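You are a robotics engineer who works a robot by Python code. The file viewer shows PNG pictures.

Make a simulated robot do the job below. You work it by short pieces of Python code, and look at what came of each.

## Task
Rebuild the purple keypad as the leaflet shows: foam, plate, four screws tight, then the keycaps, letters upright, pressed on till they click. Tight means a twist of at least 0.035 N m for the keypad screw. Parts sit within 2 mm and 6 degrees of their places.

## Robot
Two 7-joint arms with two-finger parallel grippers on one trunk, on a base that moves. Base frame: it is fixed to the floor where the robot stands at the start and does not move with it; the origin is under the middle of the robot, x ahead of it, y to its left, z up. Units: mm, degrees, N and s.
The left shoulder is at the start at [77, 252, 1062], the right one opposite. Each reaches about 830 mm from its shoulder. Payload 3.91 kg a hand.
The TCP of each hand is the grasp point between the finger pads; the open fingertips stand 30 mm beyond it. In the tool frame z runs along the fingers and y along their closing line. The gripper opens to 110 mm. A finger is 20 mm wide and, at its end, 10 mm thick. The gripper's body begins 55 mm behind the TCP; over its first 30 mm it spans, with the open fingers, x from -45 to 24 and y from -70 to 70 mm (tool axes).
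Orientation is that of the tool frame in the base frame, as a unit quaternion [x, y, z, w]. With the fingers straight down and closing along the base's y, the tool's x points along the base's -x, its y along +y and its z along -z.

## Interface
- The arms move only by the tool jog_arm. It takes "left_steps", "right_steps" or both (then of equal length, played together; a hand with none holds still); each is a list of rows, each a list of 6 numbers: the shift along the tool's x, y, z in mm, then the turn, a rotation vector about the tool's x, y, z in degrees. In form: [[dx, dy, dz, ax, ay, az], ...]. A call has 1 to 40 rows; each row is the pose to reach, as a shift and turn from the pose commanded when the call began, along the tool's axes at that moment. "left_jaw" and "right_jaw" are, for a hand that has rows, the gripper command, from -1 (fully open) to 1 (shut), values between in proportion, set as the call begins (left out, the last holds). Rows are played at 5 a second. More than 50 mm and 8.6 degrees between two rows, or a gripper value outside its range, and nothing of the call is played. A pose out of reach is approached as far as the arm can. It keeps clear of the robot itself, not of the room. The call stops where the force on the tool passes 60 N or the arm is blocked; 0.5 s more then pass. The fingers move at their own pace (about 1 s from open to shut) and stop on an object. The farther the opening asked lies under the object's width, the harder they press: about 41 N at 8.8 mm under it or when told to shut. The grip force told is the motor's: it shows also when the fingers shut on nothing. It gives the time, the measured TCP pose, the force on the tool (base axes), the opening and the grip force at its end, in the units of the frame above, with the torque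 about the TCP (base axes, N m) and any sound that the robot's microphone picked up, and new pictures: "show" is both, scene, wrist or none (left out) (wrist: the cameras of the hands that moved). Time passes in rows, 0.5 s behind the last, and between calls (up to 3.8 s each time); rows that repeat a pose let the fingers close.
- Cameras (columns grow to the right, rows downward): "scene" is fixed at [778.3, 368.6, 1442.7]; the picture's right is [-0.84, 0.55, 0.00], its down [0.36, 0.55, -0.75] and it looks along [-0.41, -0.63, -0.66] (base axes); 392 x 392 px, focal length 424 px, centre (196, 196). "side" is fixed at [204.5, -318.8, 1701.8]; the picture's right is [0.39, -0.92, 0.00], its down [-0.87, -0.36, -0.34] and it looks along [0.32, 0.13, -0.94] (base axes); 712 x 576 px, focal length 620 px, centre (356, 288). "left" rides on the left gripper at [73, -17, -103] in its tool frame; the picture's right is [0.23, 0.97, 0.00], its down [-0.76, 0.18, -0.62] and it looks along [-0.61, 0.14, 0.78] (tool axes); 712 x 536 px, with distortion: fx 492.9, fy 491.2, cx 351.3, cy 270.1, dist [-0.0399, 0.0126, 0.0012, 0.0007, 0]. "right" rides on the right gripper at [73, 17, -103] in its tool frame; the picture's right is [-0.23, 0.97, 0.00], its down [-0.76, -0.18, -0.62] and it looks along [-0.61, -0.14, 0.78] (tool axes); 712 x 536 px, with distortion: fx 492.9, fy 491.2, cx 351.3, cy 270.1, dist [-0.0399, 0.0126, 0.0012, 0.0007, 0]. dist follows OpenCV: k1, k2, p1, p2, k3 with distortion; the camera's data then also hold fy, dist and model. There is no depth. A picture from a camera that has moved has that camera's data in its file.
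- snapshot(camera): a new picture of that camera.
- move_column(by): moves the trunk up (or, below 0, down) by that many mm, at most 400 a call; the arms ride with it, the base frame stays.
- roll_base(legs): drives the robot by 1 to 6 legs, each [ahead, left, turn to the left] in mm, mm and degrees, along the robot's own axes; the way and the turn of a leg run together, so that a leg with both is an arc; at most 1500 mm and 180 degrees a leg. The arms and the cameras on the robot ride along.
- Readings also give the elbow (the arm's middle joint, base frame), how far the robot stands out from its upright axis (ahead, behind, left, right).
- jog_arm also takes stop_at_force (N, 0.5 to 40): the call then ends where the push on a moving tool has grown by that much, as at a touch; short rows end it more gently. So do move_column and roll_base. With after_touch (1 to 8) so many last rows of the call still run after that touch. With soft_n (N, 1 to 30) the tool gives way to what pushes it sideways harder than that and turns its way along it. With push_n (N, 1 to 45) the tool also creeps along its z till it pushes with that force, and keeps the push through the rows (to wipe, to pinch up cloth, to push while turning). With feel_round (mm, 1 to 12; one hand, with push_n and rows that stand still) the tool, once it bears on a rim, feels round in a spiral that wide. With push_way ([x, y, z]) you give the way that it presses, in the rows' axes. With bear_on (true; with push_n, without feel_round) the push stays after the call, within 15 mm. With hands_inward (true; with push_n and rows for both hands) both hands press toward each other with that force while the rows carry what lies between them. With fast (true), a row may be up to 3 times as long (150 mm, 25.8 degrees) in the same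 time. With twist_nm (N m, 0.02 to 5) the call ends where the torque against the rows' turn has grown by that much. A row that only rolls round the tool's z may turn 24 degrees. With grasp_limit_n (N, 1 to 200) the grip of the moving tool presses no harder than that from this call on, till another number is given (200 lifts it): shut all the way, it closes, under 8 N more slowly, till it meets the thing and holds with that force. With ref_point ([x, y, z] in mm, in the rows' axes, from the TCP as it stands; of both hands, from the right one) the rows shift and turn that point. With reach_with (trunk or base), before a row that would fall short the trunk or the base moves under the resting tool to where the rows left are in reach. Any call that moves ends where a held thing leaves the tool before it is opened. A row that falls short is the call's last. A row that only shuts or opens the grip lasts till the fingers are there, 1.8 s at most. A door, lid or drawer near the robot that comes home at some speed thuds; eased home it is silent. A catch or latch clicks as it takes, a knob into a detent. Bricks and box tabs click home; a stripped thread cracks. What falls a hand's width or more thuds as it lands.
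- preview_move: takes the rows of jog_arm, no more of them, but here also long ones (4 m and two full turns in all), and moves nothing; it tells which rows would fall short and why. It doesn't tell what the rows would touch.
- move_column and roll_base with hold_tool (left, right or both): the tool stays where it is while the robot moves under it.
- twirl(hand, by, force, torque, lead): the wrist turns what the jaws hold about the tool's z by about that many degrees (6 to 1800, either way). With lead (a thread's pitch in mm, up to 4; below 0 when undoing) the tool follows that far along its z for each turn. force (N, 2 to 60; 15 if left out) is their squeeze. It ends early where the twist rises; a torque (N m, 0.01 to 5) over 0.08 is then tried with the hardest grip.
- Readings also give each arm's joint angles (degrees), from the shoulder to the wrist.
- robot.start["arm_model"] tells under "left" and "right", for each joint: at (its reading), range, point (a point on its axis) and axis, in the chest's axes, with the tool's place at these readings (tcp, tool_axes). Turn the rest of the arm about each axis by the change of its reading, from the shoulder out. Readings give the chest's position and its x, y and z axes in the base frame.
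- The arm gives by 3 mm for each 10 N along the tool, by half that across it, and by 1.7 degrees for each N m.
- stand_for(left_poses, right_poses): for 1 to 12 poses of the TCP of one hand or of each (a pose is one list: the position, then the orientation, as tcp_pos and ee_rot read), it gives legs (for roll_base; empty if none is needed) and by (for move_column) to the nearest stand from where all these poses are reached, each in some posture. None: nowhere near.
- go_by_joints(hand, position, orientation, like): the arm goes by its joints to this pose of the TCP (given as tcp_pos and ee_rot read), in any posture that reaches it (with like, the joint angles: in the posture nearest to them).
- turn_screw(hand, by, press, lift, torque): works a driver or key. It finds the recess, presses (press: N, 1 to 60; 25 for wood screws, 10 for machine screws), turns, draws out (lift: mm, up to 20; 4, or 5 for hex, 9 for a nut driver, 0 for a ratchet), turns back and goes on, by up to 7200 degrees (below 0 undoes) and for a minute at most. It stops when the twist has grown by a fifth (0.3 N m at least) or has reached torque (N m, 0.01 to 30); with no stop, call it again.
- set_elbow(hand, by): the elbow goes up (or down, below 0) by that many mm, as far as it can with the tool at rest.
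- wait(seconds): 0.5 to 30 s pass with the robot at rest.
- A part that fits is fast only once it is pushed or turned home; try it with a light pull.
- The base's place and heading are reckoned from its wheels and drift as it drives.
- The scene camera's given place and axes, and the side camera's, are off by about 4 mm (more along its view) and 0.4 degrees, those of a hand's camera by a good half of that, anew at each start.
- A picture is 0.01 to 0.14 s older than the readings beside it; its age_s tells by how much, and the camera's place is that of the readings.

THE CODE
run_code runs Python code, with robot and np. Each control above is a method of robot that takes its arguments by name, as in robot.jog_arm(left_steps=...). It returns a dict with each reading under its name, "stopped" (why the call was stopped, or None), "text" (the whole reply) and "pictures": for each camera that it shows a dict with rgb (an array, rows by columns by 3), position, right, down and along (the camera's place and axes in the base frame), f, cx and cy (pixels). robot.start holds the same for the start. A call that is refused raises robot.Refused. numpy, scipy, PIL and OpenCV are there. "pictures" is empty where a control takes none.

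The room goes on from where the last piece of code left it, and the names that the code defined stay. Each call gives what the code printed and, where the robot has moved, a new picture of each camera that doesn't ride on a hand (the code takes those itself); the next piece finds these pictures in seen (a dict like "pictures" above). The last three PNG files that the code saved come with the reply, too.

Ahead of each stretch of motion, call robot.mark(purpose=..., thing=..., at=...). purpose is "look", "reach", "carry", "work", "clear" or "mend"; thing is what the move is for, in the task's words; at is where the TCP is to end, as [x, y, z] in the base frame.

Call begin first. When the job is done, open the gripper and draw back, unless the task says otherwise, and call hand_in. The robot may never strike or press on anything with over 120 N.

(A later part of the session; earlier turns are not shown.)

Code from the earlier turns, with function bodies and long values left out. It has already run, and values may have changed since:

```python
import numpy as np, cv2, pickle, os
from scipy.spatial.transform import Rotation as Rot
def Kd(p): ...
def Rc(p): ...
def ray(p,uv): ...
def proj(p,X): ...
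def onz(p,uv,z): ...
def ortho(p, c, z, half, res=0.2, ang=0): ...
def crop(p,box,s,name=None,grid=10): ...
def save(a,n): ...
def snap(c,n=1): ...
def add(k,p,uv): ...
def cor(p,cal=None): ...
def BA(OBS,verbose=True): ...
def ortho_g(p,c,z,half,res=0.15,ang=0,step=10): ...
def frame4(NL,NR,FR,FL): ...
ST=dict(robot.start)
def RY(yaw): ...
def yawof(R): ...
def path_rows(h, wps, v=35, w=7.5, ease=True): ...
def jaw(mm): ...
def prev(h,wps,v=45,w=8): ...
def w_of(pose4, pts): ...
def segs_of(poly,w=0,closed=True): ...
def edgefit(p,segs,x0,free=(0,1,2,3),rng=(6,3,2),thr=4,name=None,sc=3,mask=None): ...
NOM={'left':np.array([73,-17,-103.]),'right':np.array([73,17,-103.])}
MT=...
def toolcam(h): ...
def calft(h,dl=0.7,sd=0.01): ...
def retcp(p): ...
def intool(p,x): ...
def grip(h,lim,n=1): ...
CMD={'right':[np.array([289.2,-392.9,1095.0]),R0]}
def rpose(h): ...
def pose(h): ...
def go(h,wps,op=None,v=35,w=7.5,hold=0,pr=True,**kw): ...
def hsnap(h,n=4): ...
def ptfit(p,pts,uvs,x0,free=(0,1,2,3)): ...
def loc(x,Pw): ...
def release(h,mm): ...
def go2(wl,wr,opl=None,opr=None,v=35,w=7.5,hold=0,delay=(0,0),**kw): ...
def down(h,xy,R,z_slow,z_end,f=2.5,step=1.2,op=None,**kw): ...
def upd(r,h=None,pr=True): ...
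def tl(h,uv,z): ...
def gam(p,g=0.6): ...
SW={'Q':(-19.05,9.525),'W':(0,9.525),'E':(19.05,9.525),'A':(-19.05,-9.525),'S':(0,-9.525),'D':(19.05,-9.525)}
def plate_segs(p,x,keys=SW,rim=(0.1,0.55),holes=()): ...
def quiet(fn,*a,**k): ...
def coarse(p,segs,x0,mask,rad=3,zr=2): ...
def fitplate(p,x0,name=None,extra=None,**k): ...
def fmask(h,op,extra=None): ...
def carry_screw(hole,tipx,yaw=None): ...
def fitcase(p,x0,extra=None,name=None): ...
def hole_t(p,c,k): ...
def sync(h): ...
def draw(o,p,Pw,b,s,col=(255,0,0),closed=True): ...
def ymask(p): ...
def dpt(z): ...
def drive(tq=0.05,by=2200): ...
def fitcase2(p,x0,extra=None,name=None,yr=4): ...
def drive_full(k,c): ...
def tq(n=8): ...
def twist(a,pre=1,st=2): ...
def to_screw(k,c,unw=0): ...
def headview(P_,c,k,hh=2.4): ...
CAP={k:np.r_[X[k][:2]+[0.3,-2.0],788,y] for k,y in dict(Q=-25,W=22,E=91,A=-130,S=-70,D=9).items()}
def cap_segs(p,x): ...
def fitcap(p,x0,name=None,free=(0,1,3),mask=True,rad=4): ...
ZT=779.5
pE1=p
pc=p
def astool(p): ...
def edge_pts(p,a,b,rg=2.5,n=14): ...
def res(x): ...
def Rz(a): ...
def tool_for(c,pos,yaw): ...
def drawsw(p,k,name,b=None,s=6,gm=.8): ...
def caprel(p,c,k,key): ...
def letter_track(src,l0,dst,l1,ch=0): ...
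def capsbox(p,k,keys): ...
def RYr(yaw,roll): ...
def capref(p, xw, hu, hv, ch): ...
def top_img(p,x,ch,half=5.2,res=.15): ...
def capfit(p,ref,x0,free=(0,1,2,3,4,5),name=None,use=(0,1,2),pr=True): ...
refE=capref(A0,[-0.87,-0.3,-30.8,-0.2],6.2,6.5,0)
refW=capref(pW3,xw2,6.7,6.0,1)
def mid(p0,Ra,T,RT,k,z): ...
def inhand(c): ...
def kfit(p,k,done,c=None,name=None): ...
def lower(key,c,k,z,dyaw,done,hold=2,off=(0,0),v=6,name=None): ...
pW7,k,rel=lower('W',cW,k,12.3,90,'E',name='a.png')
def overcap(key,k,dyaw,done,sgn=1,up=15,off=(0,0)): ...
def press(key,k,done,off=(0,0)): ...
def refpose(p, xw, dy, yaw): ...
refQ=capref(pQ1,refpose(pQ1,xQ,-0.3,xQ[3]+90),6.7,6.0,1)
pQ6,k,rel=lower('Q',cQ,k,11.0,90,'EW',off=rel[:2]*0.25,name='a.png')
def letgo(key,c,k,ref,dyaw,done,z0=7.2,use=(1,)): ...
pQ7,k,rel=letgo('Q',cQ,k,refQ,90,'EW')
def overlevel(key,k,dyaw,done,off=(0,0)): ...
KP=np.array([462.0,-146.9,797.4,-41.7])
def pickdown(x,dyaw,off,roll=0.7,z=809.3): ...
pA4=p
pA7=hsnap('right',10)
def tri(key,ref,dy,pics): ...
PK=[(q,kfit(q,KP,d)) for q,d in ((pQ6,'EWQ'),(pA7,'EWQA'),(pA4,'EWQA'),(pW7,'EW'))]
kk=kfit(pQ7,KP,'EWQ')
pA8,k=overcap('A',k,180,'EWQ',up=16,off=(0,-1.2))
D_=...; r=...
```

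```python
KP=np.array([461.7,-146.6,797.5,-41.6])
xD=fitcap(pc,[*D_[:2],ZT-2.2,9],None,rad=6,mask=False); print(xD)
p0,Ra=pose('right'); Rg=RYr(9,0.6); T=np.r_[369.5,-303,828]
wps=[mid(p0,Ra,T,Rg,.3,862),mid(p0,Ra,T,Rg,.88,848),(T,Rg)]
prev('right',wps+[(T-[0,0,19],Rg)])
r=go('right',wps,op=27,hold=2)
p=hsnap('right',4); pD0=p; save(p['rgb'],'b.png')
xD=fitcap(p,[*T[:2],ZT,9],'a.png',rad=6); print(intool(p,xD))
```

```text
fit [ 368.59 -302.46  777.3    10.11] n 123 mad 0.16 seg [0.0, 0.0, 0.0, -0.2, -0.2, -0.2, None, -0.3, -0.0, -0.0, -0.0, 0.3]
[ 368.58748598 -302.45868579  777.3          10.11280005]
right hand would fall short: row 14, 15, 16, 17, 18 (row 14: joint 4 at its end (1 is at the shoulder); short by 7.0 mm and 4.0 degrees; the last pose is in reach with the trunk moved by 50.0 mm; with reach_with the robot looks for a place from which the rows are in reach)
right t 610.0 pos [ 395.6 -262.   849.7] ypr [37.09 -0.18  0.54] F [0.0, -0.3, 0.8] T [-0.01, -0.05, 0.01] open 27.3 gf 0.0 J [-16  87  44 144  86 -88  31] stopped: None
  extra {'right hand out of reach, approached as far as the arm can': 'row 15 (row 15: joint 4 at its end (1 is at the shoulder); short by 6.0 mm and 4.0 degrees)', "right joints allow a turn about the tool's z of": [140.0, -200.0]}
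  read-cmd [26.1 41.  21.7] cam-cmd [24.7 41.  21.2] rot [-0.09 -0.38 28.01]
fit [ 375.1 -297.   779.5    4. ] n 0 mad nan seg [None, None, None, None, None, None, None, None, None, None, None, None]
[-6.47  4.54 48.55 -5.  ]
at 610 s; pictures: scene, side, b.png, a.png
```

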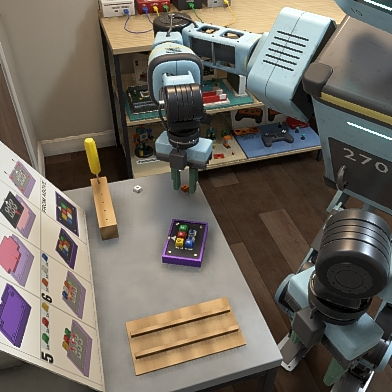

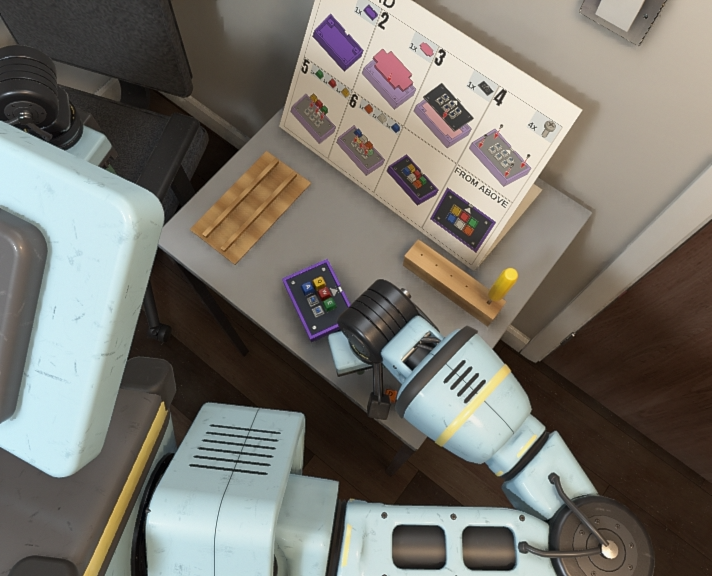

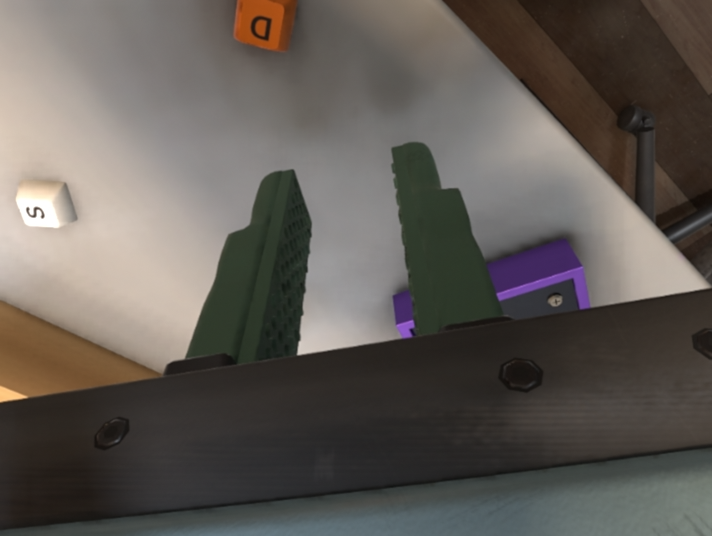

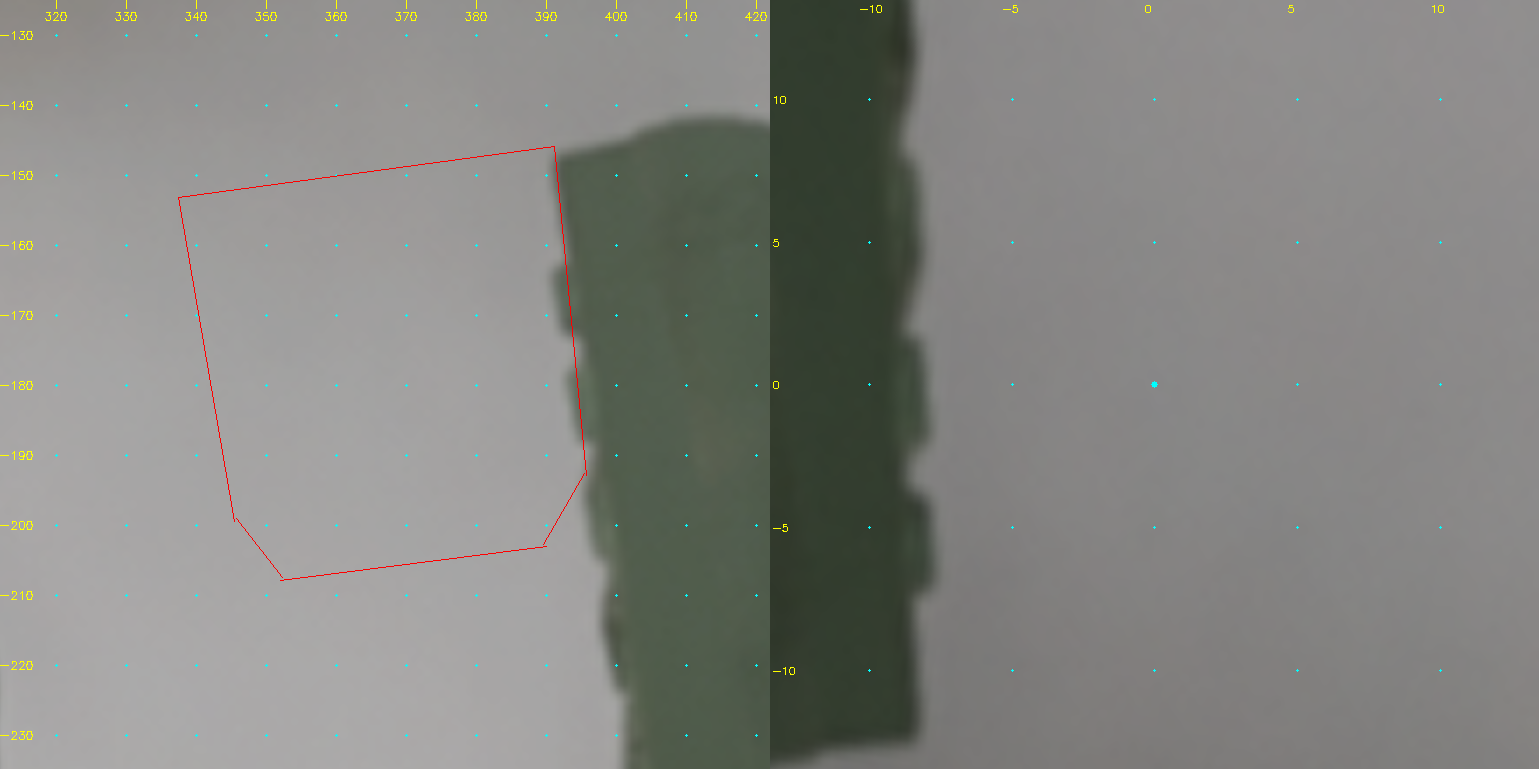

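```python
def resync(h):
    p=snap(h); Rr=Rot.from_matrix(Rc(p).T@MT[h]); pr=p['position']-Rr.apply(NOM[h]); a,Rb=rpose(h); Rm=Rot.concatenate([Rr,Rb]).mean()
    CMD[h]=[(pr+a)/2-[1.5,0,0],Rot.from_rotvec(np.radians([0,0.2,0.55]))*Rm]; print(CMD[h][0].round(1),yawof(CMD[h][1]).round(2))
resync('right')
def P7(T,R): return [float(v) for v in np.r_[T,R.as_quat()]]
Td,Rd=tool_for(np.array([1.5,-.4,-28.5,0,0,-14]),w_of(KP,[*SW['D'],10]),KP[3])
Ts,Rs=tool_for(np.array([0,.4,-28.5,0,0,14]),w_of(KP,[*SW['S'],12]),KP[3]+90)
poses=[P7([369,-303,828],RY(10)),P7([369,-303,808],RY(10)),P7([385,-280,845],RY(5)),P7([410,-230,858],RYr(-15,7)),P7(Td,Rd),P7(Td+[0,0,15],Rd),P7([468,-361,809],RY(20)),P7(Ts,Rs)]
print(robot.stand_for(right_poses=poses))
prev('right',[(np.r_[369,-303,828],RY(10)),(np.r_[369,-303,808],RY(10))])
print(ST['chest position'],ST['chest axes'],[j['range'] for j in robot.start['arm_model']['right']['joints']] if 'joints' in robot.start['arm_model']['right'] else robot.start['arm_model']['right'])
```

```text
[ 393.4 -262.   849.4] [37.6  -0.09  0.58]
{'stopped': None, 'text': 'legs: []\nby: 100.0', 'legs': [], 'by': 100.0, 'pictures': {}}
right hand would fall short: row 2, 3, 4, 5 (row 2: joint 4 at its end (1 is at the shoulder); short by 15.0 mm and 8.0 degrees; the last pose is in reach with the trunk moved by 50.0 mm; with reach_with the robot looks for a place from which the rows are in reach)
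[56.8, 16.6, 1072.1] [[0.8133, 0.2309, -0.5341], [-0.2732, 0.962, 0.0], [0.5138, 0.1459, 0.8454]] {'at': [42.32, 100.24, 31.98, 127.24, 126.45, -114.85, 47.69], 'range': [[-66.0, 170.0], [-23.0, 147.0], [-147.0, 147.0], [2.0, 144.0], [-164.0, 164.0], [-115.0, 115.0], [-172.0, 172.0]], 'point': [[20.0, -182.0, 0.0], [20.0, -252.0, 0.0], [8.1, -350.3, 13.1], [-11.5, -576.7, 72.4], [19.4, -532.6, 160.0], [80.4, -392.5, 302.4], [109.8, -392.5, 255.9]], 'axis': [[0.0, -1.0, 0.0], [-0.7394, 0.0, -0.6733], [-0.1197, -0.9841, 0.1314], [-0.9536, 0.1508, 0.2606], [0.2924, 0.6705, 0.6819], [0.6244, -0.6739, 0.3949], [0.5343, -0.0002, -0.8453]], 'slides': [False, False, False, False, False, False, False], 'tcp': [182.0, -392.5, 141.8], 'tool_axes': [[-0.8453, 0.0011, -0.5343], [0.001, 1.0, 0.0004], [0.5343, -0.0002, -0.8453]]}
at 610 s; pictures: scene, side
```

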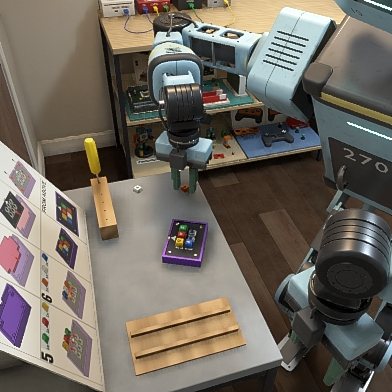

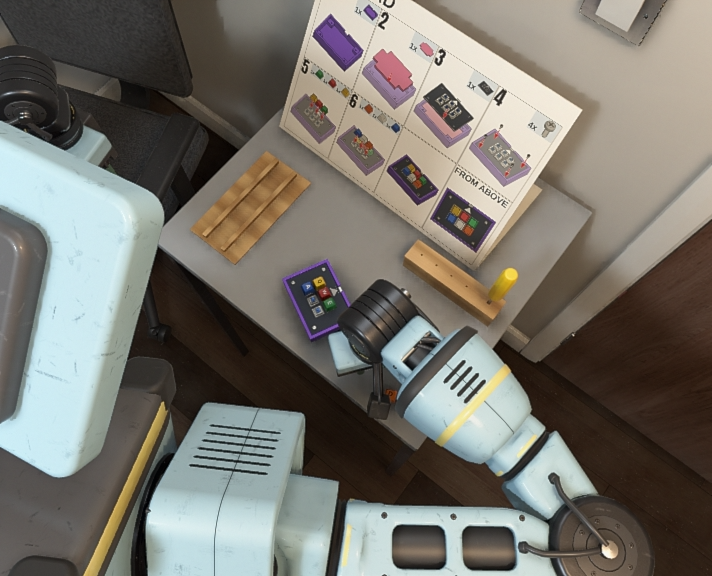

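```python
robot.mark(purpose='reach',thing='orange keycap',at=[369.,-303.,810.])
r=upd(robot.move_column(by=100,hold_tool='right'))
resync('right')
def okprev(h,wps,v=45,w=8):
    t=robot.preview_move(**{h+'_steps':path_rows(h,wps,v,w)})['text']; print(t); return 'every row is in reach' in t
Rg=RYr(10,0.6); T=np.r_[369.5,-302.5,828]
if okprev('right',[(T,Rg),(T-[0,0,19],Rg),(np.r_[400,-250,852],RYr(-10,5)),(Td+[0,0,14],Rd),(Td,Rd)]):
    r=go('right',[(T,Rg)],v=20,hold=2)
    p=hsnap('right',4); pD0=p; save(p['rgb'],'b.png')
    xD=fitcap(p,[*T[:2],ZT,10],'a.png',rad=6); print(intool(p,xD))
```

```text
left t 612.1 pos [ 480.7  209.4 1019.1] ypr [-4.36 -0.   -0.11] F [0.4, 0.1, 0.5] T [0.0, 0.01, -0.01] open 57.6 gf 0.1 J [ 114   21  -81   89  -90   99 -132] stopped: None
right t 612.1 pos [ 394.9 -261.5  848.6] ypr [37.2  -0.25  0.4 ] F [0.4, 0.0, -1.1] T [0.02, 0.0, -0.02] open 27.3 gf 0.0 J [-35 100  29 135  72 -65  36] stopped: None
[ 392.7 -261.8  848.8] [37.71 -0.03  0.57]
every row is in reach
right t 613.6 pos [ 371.6 -302.7  828.3] ypr [ 9.87 -0.17  0.68] F [0.3, -0.5, 0.3] T [-0.01, -0.02, 0.02] open 27.3 gf 0.0 J [-35  85  28 136  65 -70  53] stopped: None
  extra {'left_mean force': [-0.25, -0.2, -0.24], 'right_mean force': [0.05, -0.41, -0.07], "right joints allow a turn about the tool's z of": [150.0, -220.0]}
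  read-cmd [ 2.1 -0.2  0.3] cam-cmd [ 0.7 -0.5  0.9] rot [ 0.12 -0.2  -0.37]
fit [ 367.23 -301.46  779.5     9.89] n 121 mad 0.14 seg [0.2, 0.2, 0.2, -1.1, -0.6, 0.0, 0.0, 0.0, -0.8, -0.0, -0.0, -0.0]
[ 2.05  0.91 48.51 -0.11]
at 614 s; pictures: scene, side, b.png, a.png
```

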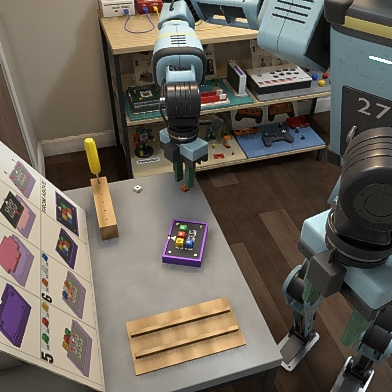

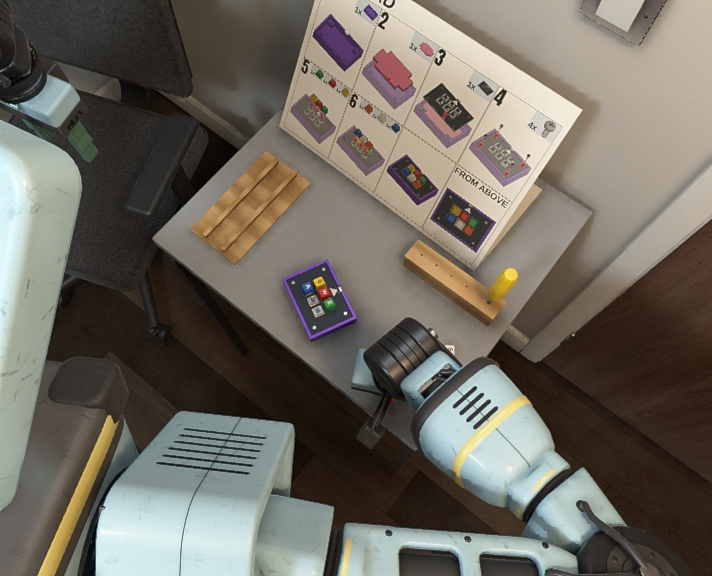

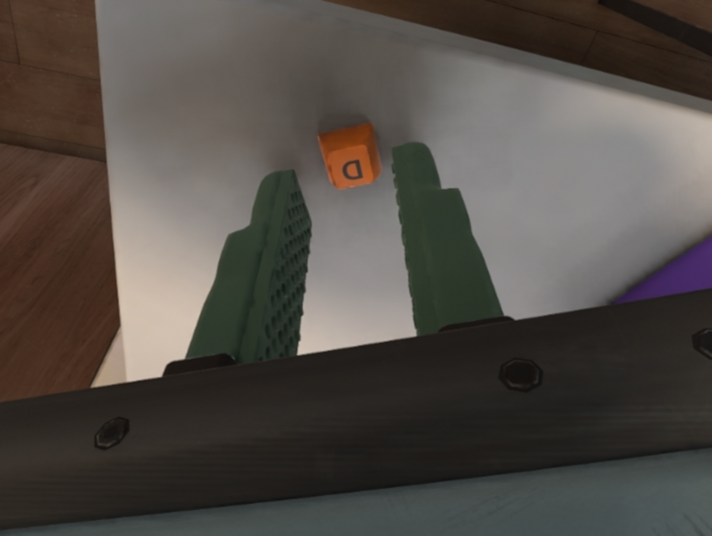

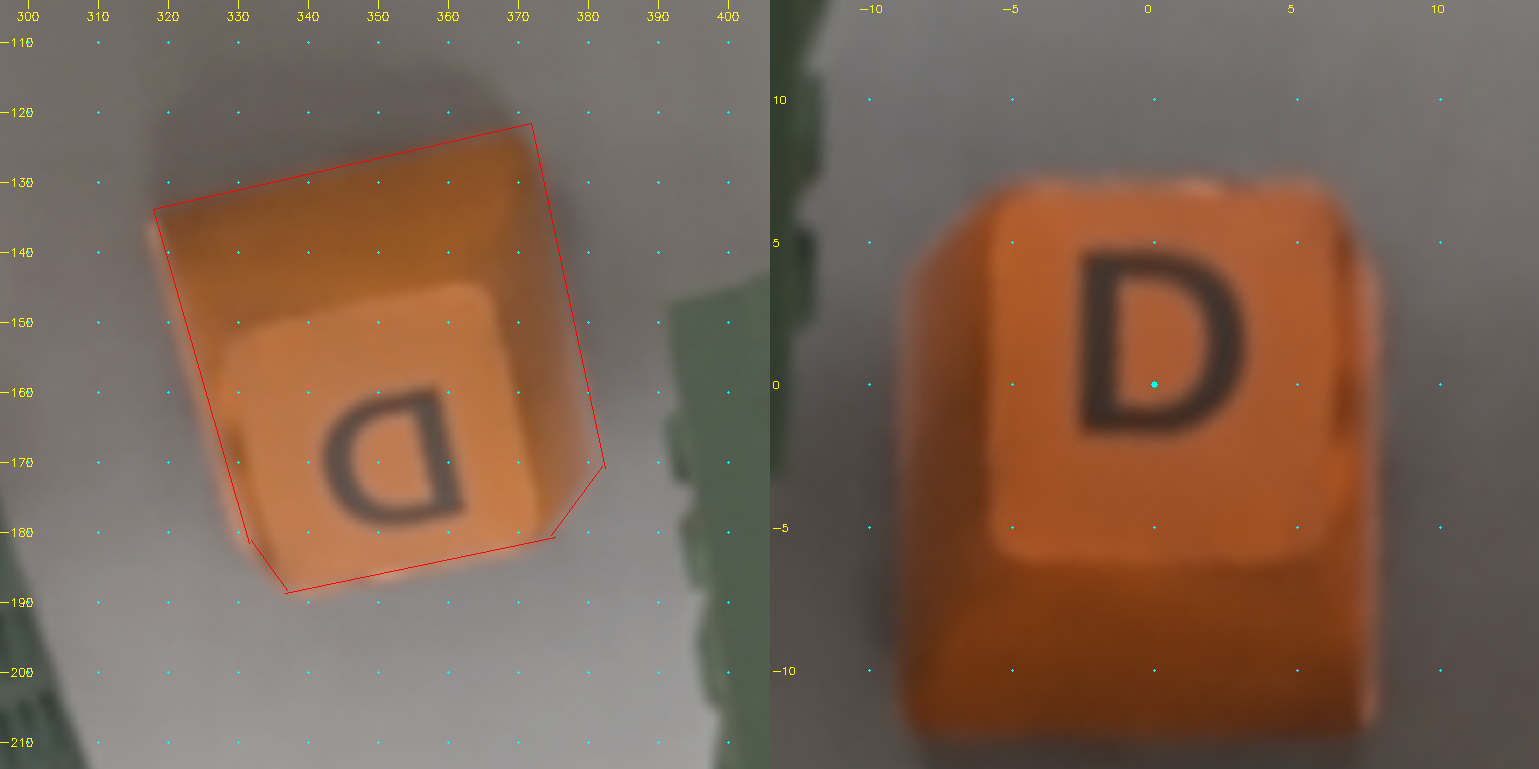

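```python
r,pD1,xD,it=pickdown(xD,0,(-2.0,-1.2),z=809.0)
if -3<it[1]<-0.4 and ST['right_force'][2]>0.8 and not r['stopped']:
    r=release('right',15.9); pD2=hsnap('right',3)
    robot.mark(purpose='carry',thing='orange keycap',at=[float(v) for v in w_of(KP,[*SW['D'],40])])
    p0,Ra=pose('right'); r=go('right',[(p0+[1,2,8.5],Ra)],v=5,hold=1); pD3=hsnap('right',8)
    o=np.hstack([crop(gam(q,.6),(300,145,395,245),5.5,None,10) for q in (pD1,pD2,pD3)]); save(o,'b.png')
```

```text
right t 615.3 pos [ 367.6 -300.3  810.2] ypr [ 9.29 -0.18  0.79] F [0.3, -0.6, 1.9] T [-0.05, 0.01, 0.01] open 27.1 gf 0.0 J [-36  89  24 135  62 -65  57] stopped: None
  extra {"right joints allow a turn about the tool's z of": [150.0, -220.0]}
  rows z [824. 820. 816. 812. 811. 810. 809.]
  read-cmd [2.5 0.7 1.2] cam-cmd [0.9 1.1 0.1] rot [-0.03 -0.26 -0.57]
fit [ 366.64 -301.9   779.5     9.52] n 151 mad 0.2 seg [-1.2, -1.2, -1.2, 0.9, 0.2, -0.1, -0.1, -0.1, -0.3, 0.0, 0.0, 0.0]
[-1.34 -1.51 29.48 -0.37]
right t 615.8 pos [ 367.7 -301.2  810.2] ypr [ 9.29 -0.06  0.8 ] F [-0.4, 0.1, 1.2] T [0.0, 0.02, 0.0] open 17.2 gf 5.7 J [-36  89  24 135  62 -65  56] stopped: None
  extra {'left_mean force': [0.17, 0.2, -0.05], 'right_mean force': [-0.45, 0.16, 1.22], "right joints allow a turn about the tool's z of": [150.0, -220.0]}
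  read-cmd [ 2.6 -0.2  1.2] cam-cmd [ 1.1 -0.  -0.1] rot [-0.08 -0.14 -0.6 ]
right t 616.8 pos [ 367.2 -300.3  817.7] ypr [ 9.29 -0.18  0.79] F [-0.4, 0.3, -0.3] T [0.0, -0.03, -0.01] open 17.2 gf 5.1 J [-36  88  25 136  63 -67  56] stopped: None
  extra {"right joints allow a turn about the tool's z of": [150.0, -220.0]}
  read-cmd [ 1.1 -1.3  0.2] cam-cmd [ 0.4 -1.3  0.6] rot [-0.05 -0.15 -0.66]
at 617 s; pictures: scene, side, a.png, b.png
```

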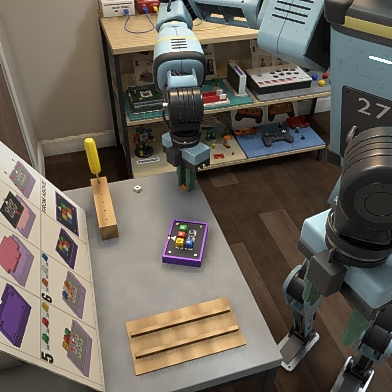

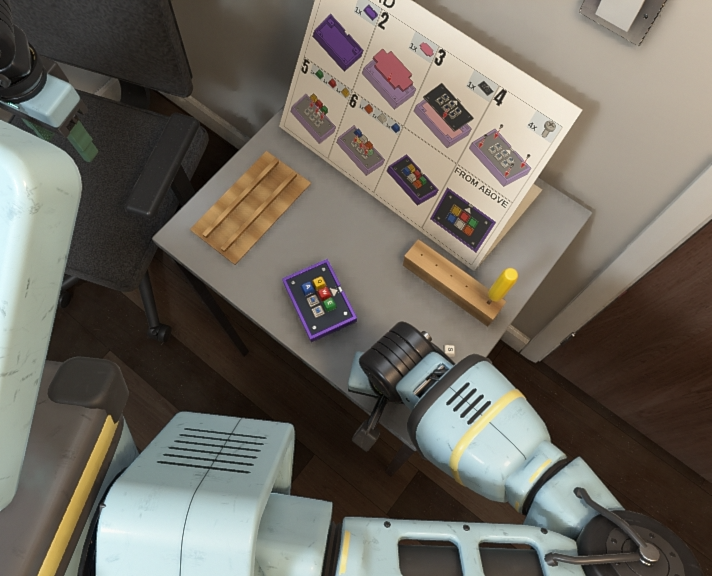

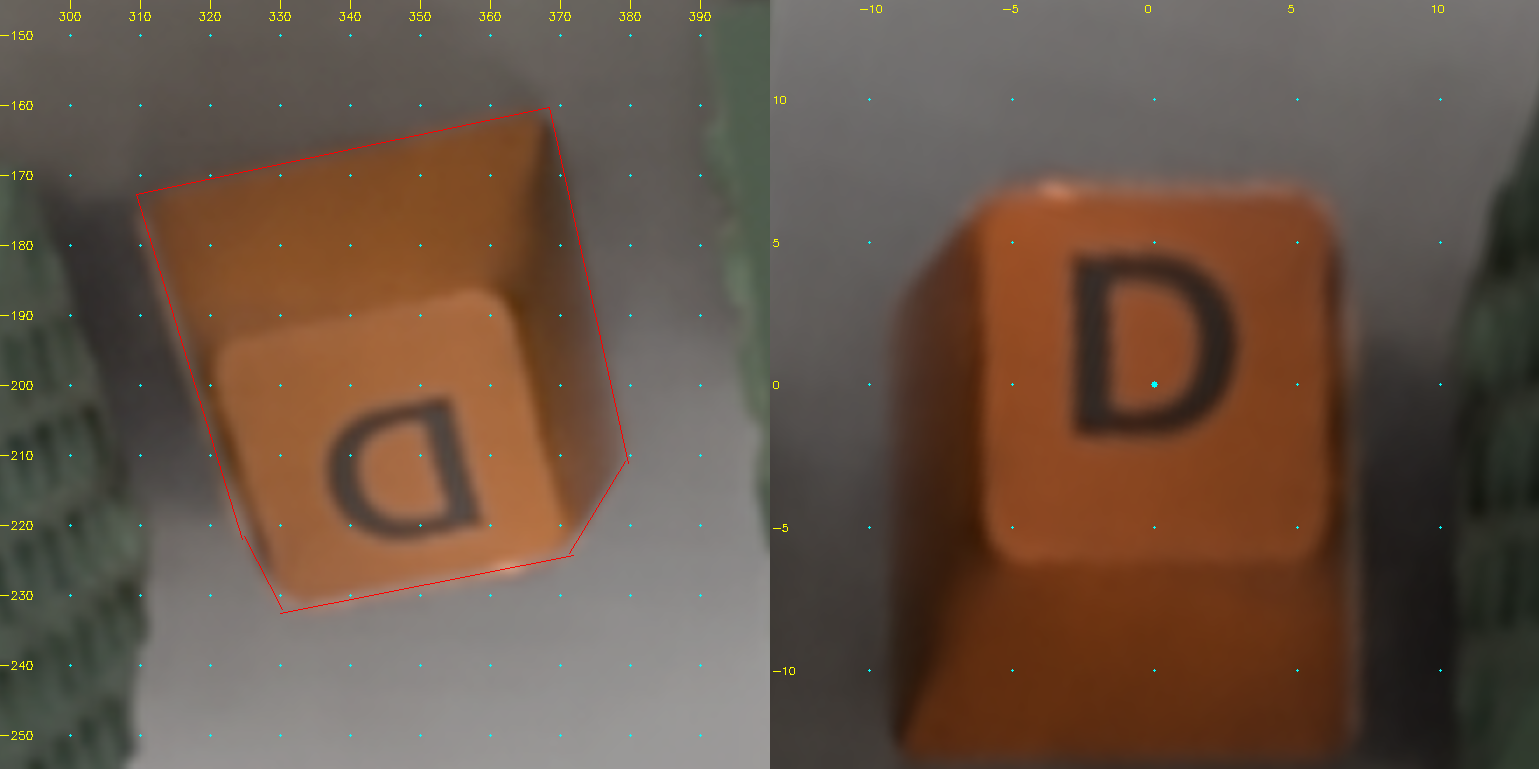

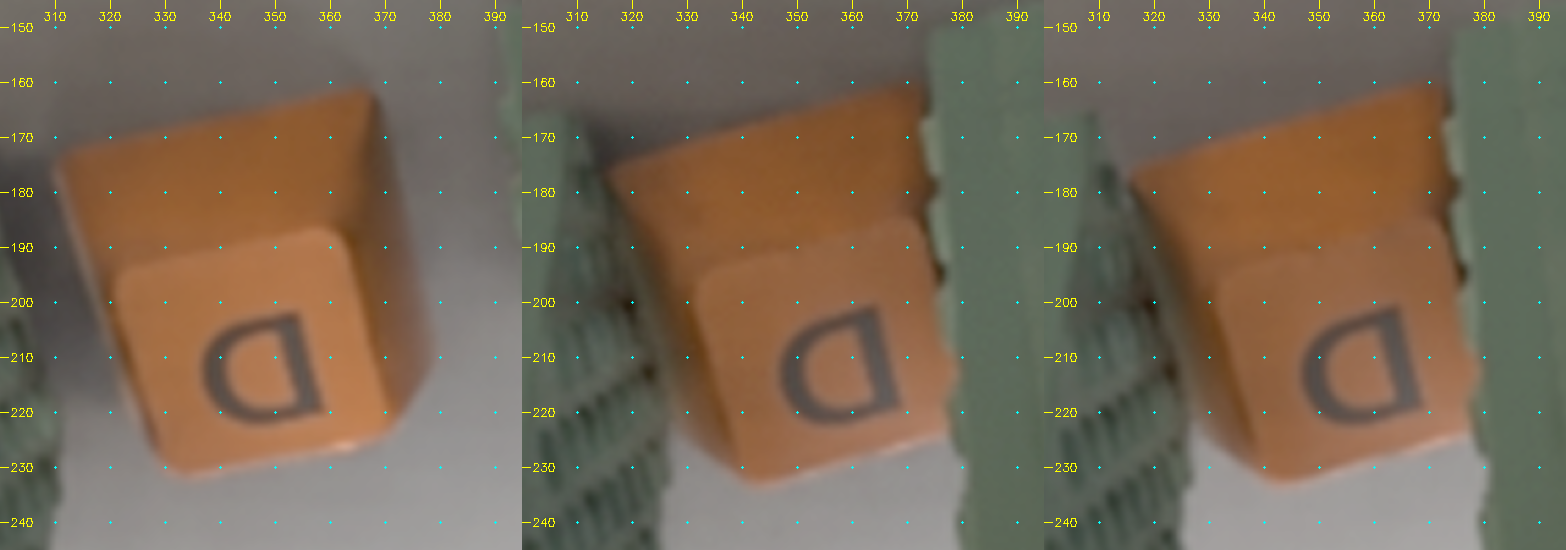

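```python
refD=capref(pD1,refpose(pD1,xD,-0.05,xD[3]+0.2),6.2,6.5,0)
cD=capfit(astool(pD3),refD,[2,-.3,-29.3,0.1,0,-10],free=(0,1,2,5),use=(0,),name='b.png')
cD2=capfit(astool(pD3),refD,[2,-.3,-29.3,0.1,0,-10],free=(0,1,5),use=(0,))
assert abs(cD[2]-cD2[2])<1.6
cD=(cD+cD2)/2
T,RT=tool_for(cD,w_of(KP,[*SW['D'],22]),KP[3]); print(T,yawof(RT))
p0,Ra=pose('right')
wps=[mid(p0,Ra,T,RT,.35,850),mid(p0,Ra,T,RT,.85,857),(T,RT)]
if okprev('right',wps+[(T-[0,0,14],RT)]):
    r=go('right',wps,v=30,hold=2)
    p=hsnap('right',6); pD4=p
    c2=capfit(astool(p),refD,cD,free=(0,1,2,5),use=(0,))
    k=kfit(p,KP,'EWQA',cD,'a.png'); drawsw(p,k,'c.png'); print(caprel(p,cD,k,'D'))
```

```text
line [-0.01  -8.737]
  line [-0.003 -6.407]
  line [-0.002  6.39 ]
cap [  1.61  -0.32 -28.86   0.1    0.   -10.68] cost 1.51 ncc 0.993
cap [  1.86  -0.32 -29.3    0.1    0.   -10.34] cost 1.63 ncc 0.993
[ 437.32552565 -157.10082653  848.15111743] [-41.69832142   0.01824552  10.51278786]
every row is in reach
right t 618.9 pos [ 440.9 -156.9  850. ] ypr [-42.03   0.15  10.64] F [-0.2, 0.1, -0.7] T [0.02, 0.02, 0.03] open 16.6 gf 3.7 J [-48 120  42 131  66 -52 134] stopped: None
  extra {'left_mean force': [0.46, -0.39, -0.17], 'right_mean force': [0.36, 0.33, -0.03], "right joints allow a turn about the tool's z of": [40.0, -330.0]}
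  read-cmd [3.6 0.2 1.8] cam-cmd [ 4.  -0.7  0.4] rot [ 0.04  0.01 -0.22]
cap [  1.81  -0.58 -29.74   0.1    0.   -16.19] cost 9.76 ncc 0.95
fit [ 461.88 -145.96  796.23  -41.87] n 465 mad 0.25 
[ 0.64  0.38 23.27  0.27  0.    0.  ]
at 619 s; pictures: scene, side, b.png, a.png, c.png
```

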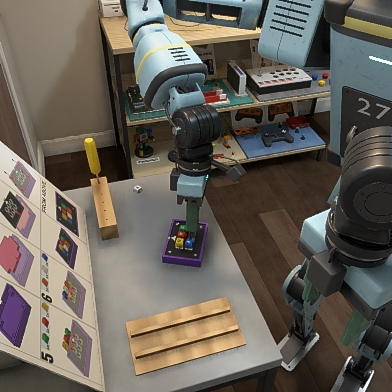

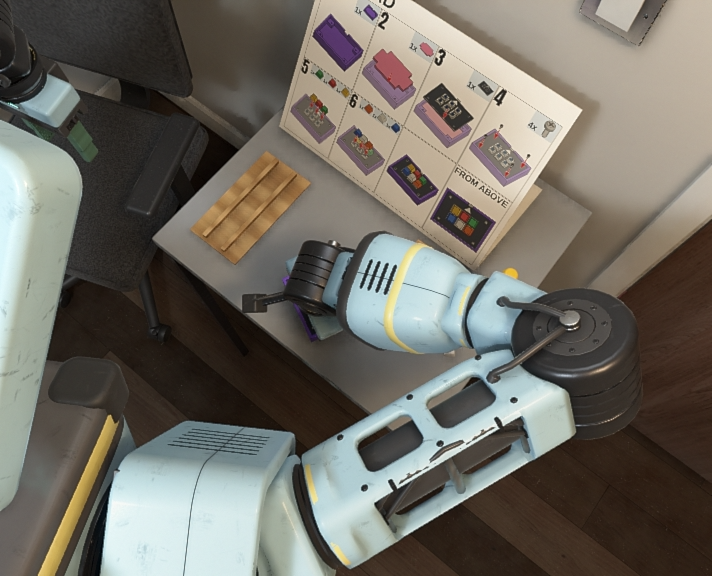

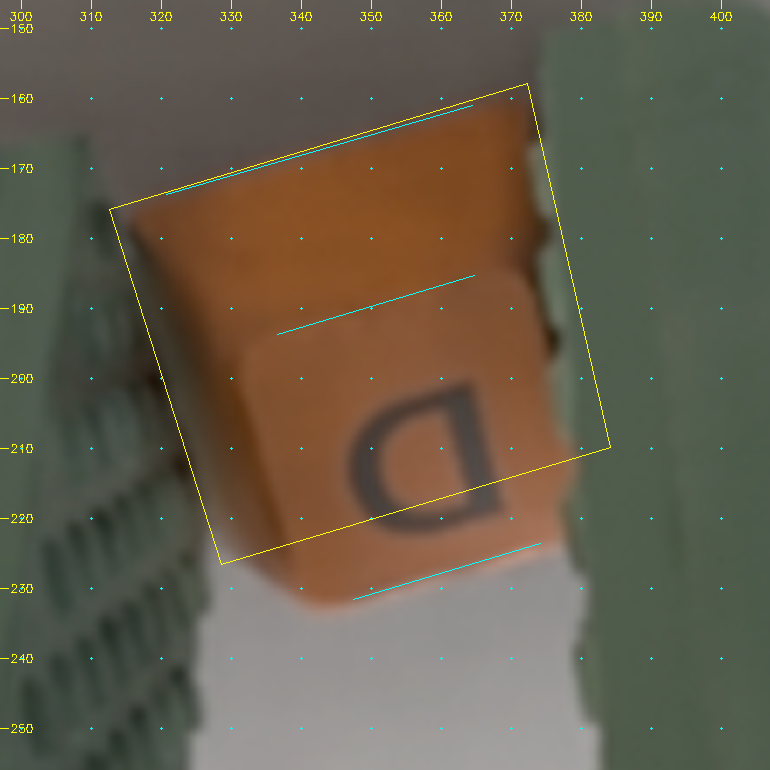

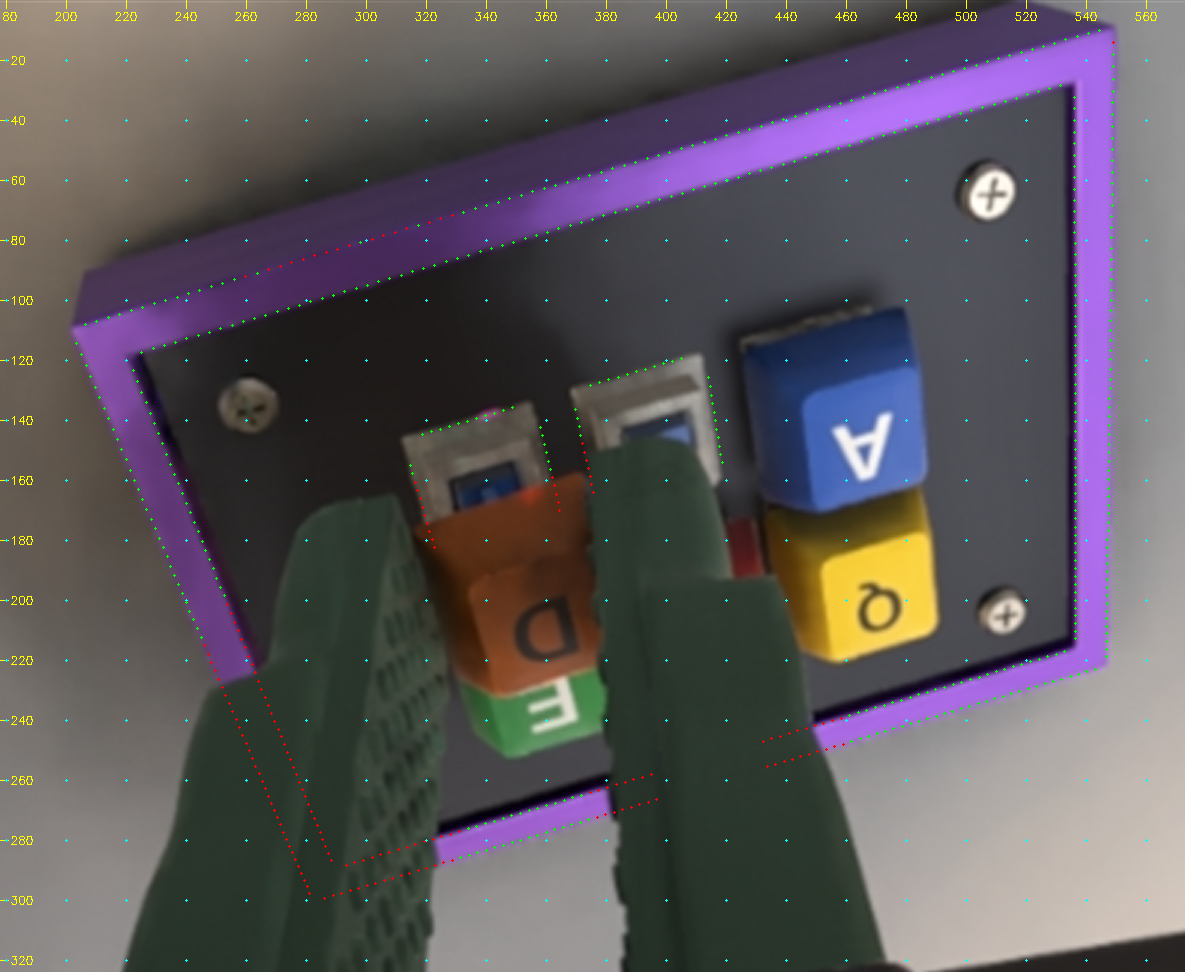

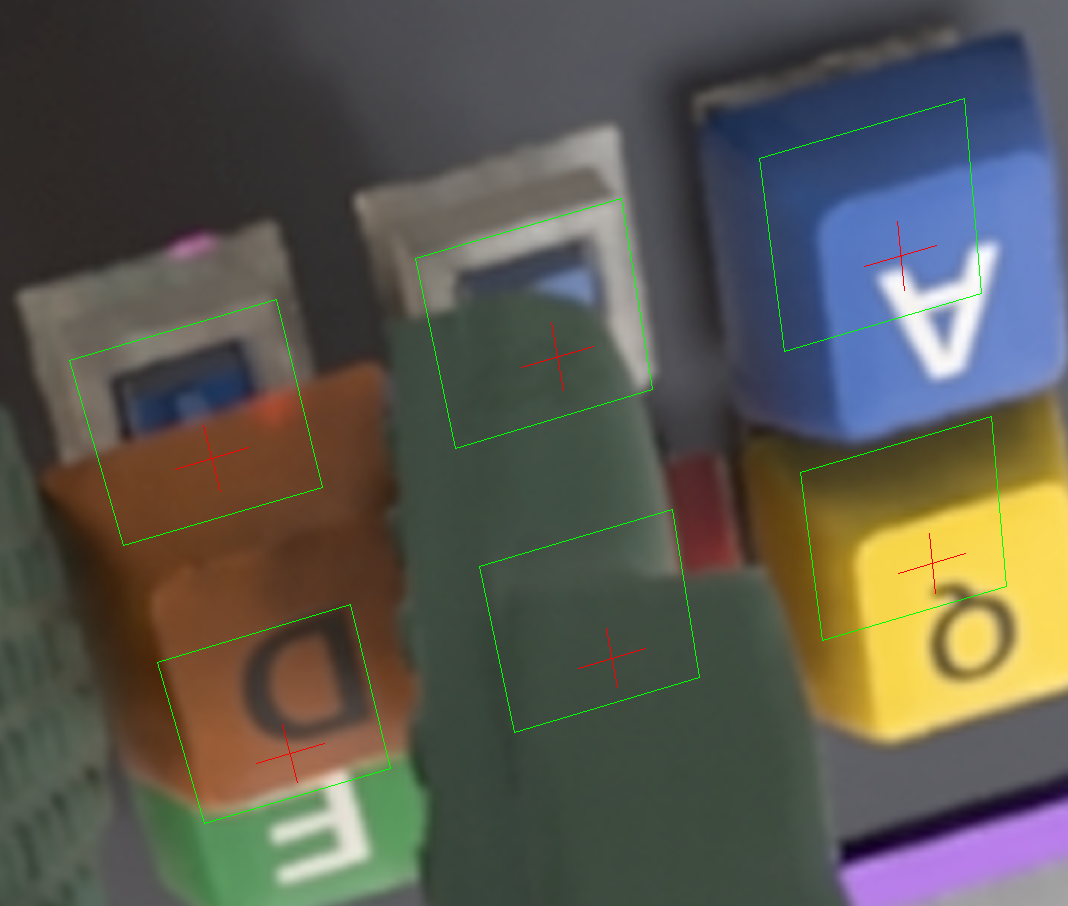

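```python
pD4b=hsnap('right',12)
c2=capfit(astool(pD4b),refD,[1.8,-.4,-29.8,0.1,0,-14.3],free=(0,1,2,3,4,5),use=(0,2),name='b.png')
c3=capfit(astool(pD4b),refD,[1.8,-.4,-29.8,0.1,0,-14.3],free=(1,2,5),use=(0,2))
o=np.hstack([crop(gam(q,.55),(300,145,395,245),8,None,10) for q in (pD3,pD4b)]); save(o,'a.png')
```

```text
read-cmd [3.6 0.2 1.8] cam-cmd [ 4.  -0.7  0.4] rot [ 0.04  0.01 -0.22]
cap [  1.71  -0.5  -29.7    0.14  -0.56 -15.71] cost 10.1 ncc 0.95
cap [  1.8   -0.52 -29.73   0.1    0.   -15.85] cost 10.27 ncc 0.95
at 619 s; pictures: b.png, a.png
```

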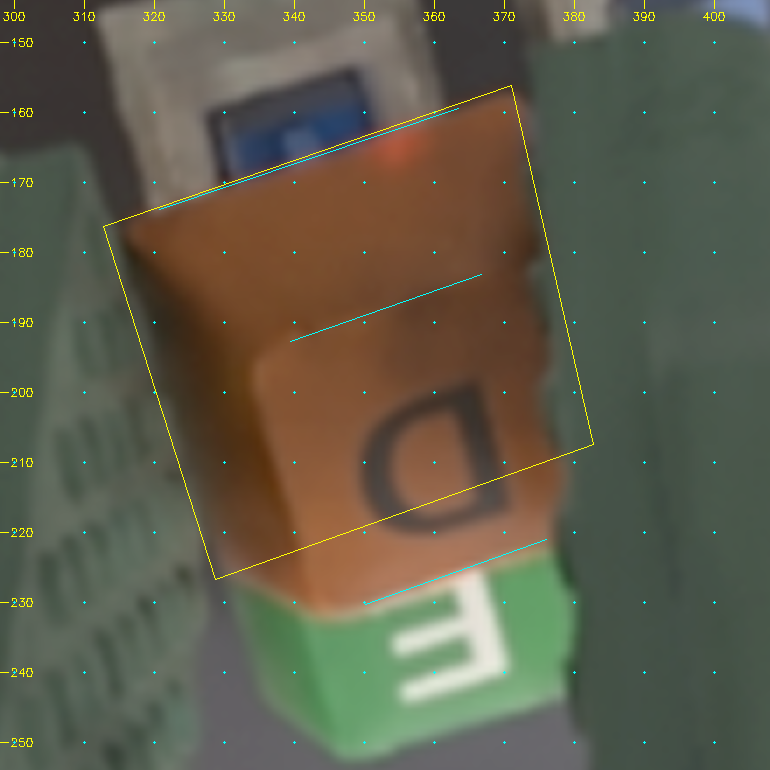

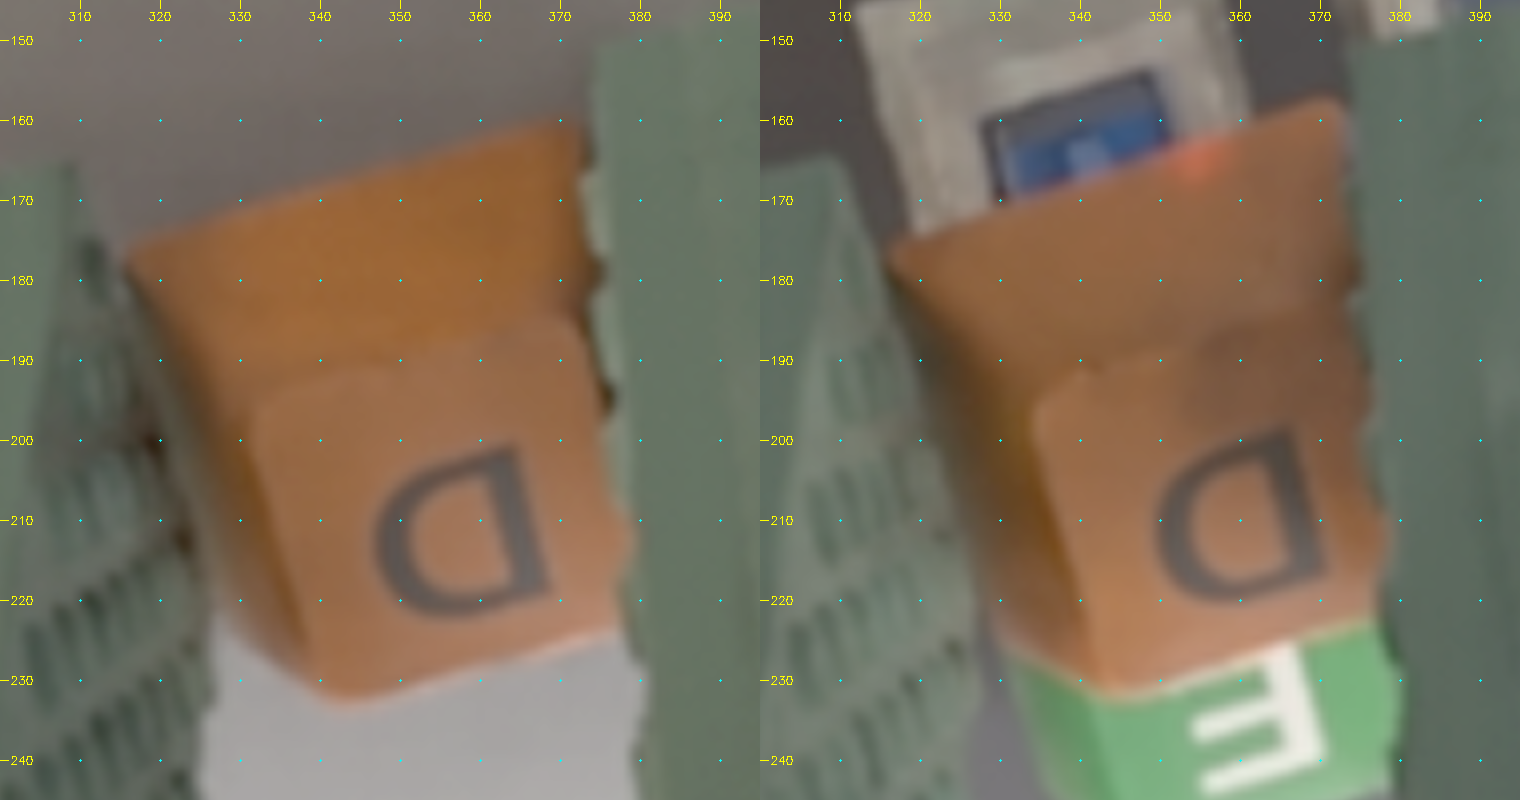

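```python
cD=np.array([1.78,-0.45,-29.7,0.1,0,-15.3])
pD5,k,rel=lower('D',cD,k,12.3,0,'EWQA',v=5)
c2=capfit(astool(pD5),refD,cD,free=(1,2,5),use=(0,2))
assert abs(c2[2]-cD[2])<0.7 and abs(c2[5]-cD[5])<2.5
pD6,k,rel=lower('D',cD,k,10.0,0,'EWQA',off=rel[:2]*0.2,name='b.png')
if np.hypot(*rel[:2])<0.65:
    pD7,k,rel=letgo('D',cD,k,refD,0,'EWQA',use=(0,))
```

```text
right t 620.2 pos [ 437.9 -157.5  838.7] ypr [-42.37  -0.06  15.43] F [-0.2, -0.6, 0.3] T [-0.02, 0.0, -0.02] open 16.6 gf 4.0 J [-50 118  41 132  57 -48 138] stopped: None
  extra {'left_mean force': [0.19, 0.39, -0.25], 'right_mean force': [-0.1, -0.17, -0.09], "right joints allow a turn about the tool's z of": [40.0, -350.0]}
  read-cmd [2.1 0.6 1.4] cam-cmd [ 2.7 -0.   1.8] rot [ 0.22 -0.18 -0.45]
fit [ 462.67 -145.61  795.59  -41.67] n 433 mad 0.25 
[ 0.76 -0.42 12.94 -0.2   0.    0.  ]
cap [  1.78  -0.47 -29.61   0.1    0.   -15.66] cost 14.78 ncc 0.943
right t 620.9 pos [ 438.4 -159.2  835.6] ypr [-42.35   0.09  15.5 ] F [-0.5, -0.4, 0.3] T [0.01, 0.01, 0.0] open 16.6 gf 4.3 J [-51 118  41 132  56 -48 138] stopped: None
  extra {'left_mean force': [-0.53, 0.27, -0.13], 'right_mean force': [-0.96, 0.47, 0.2], "right joints allow a turn about the tool's z of": [40.0, -350.0]}
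  read-cmd [ 1.9 -1.3  1.2] cam-cmd [ 2.  -1.1  0.5] rot [ 0.23 -0.15 -0.58]
fit [ 462.81 -145.73  796.38  -41.47] n 435 mad 0.25 
[ 0.12 -0.34  9.22 -0.19  0.    0.  ]
right t 621.5 pos [ 439.2 -159.1  834. ] ypr [-42.35   0.09  15.5 ] F [0.1, 1.0, 0.2] T [-0.02, 0.01, 0.01] open 21.0 gf 0.0 J [-51 118  41 132  57 -48 138] stopped: None
  extra {'left_mean force': [-0.12, 0.11, -0.06], 'right_mean force': [-0.01, -0.19, -0.18], "right joints allow a turn about the tool's z of": [40.0, -350.0]}
  read-cmd [ 2.7 -1.2 -0.4] cam-cmd [ 2.4 -0.7  1.2] rot [ 0.12 -0.12 -0.66]
fit [ 461.95 -145.09  796.65  -41.44] n 421 mad 0.25 
cap [ 441.93 -153.19  803.85  -42.18    0.      0.32] cost 7.03 ncc 0.97
rest [ 0.27 -0.12 -0.73  0.    0.32]
at 622 s; pictures: scene, side, b.png, a.png
```

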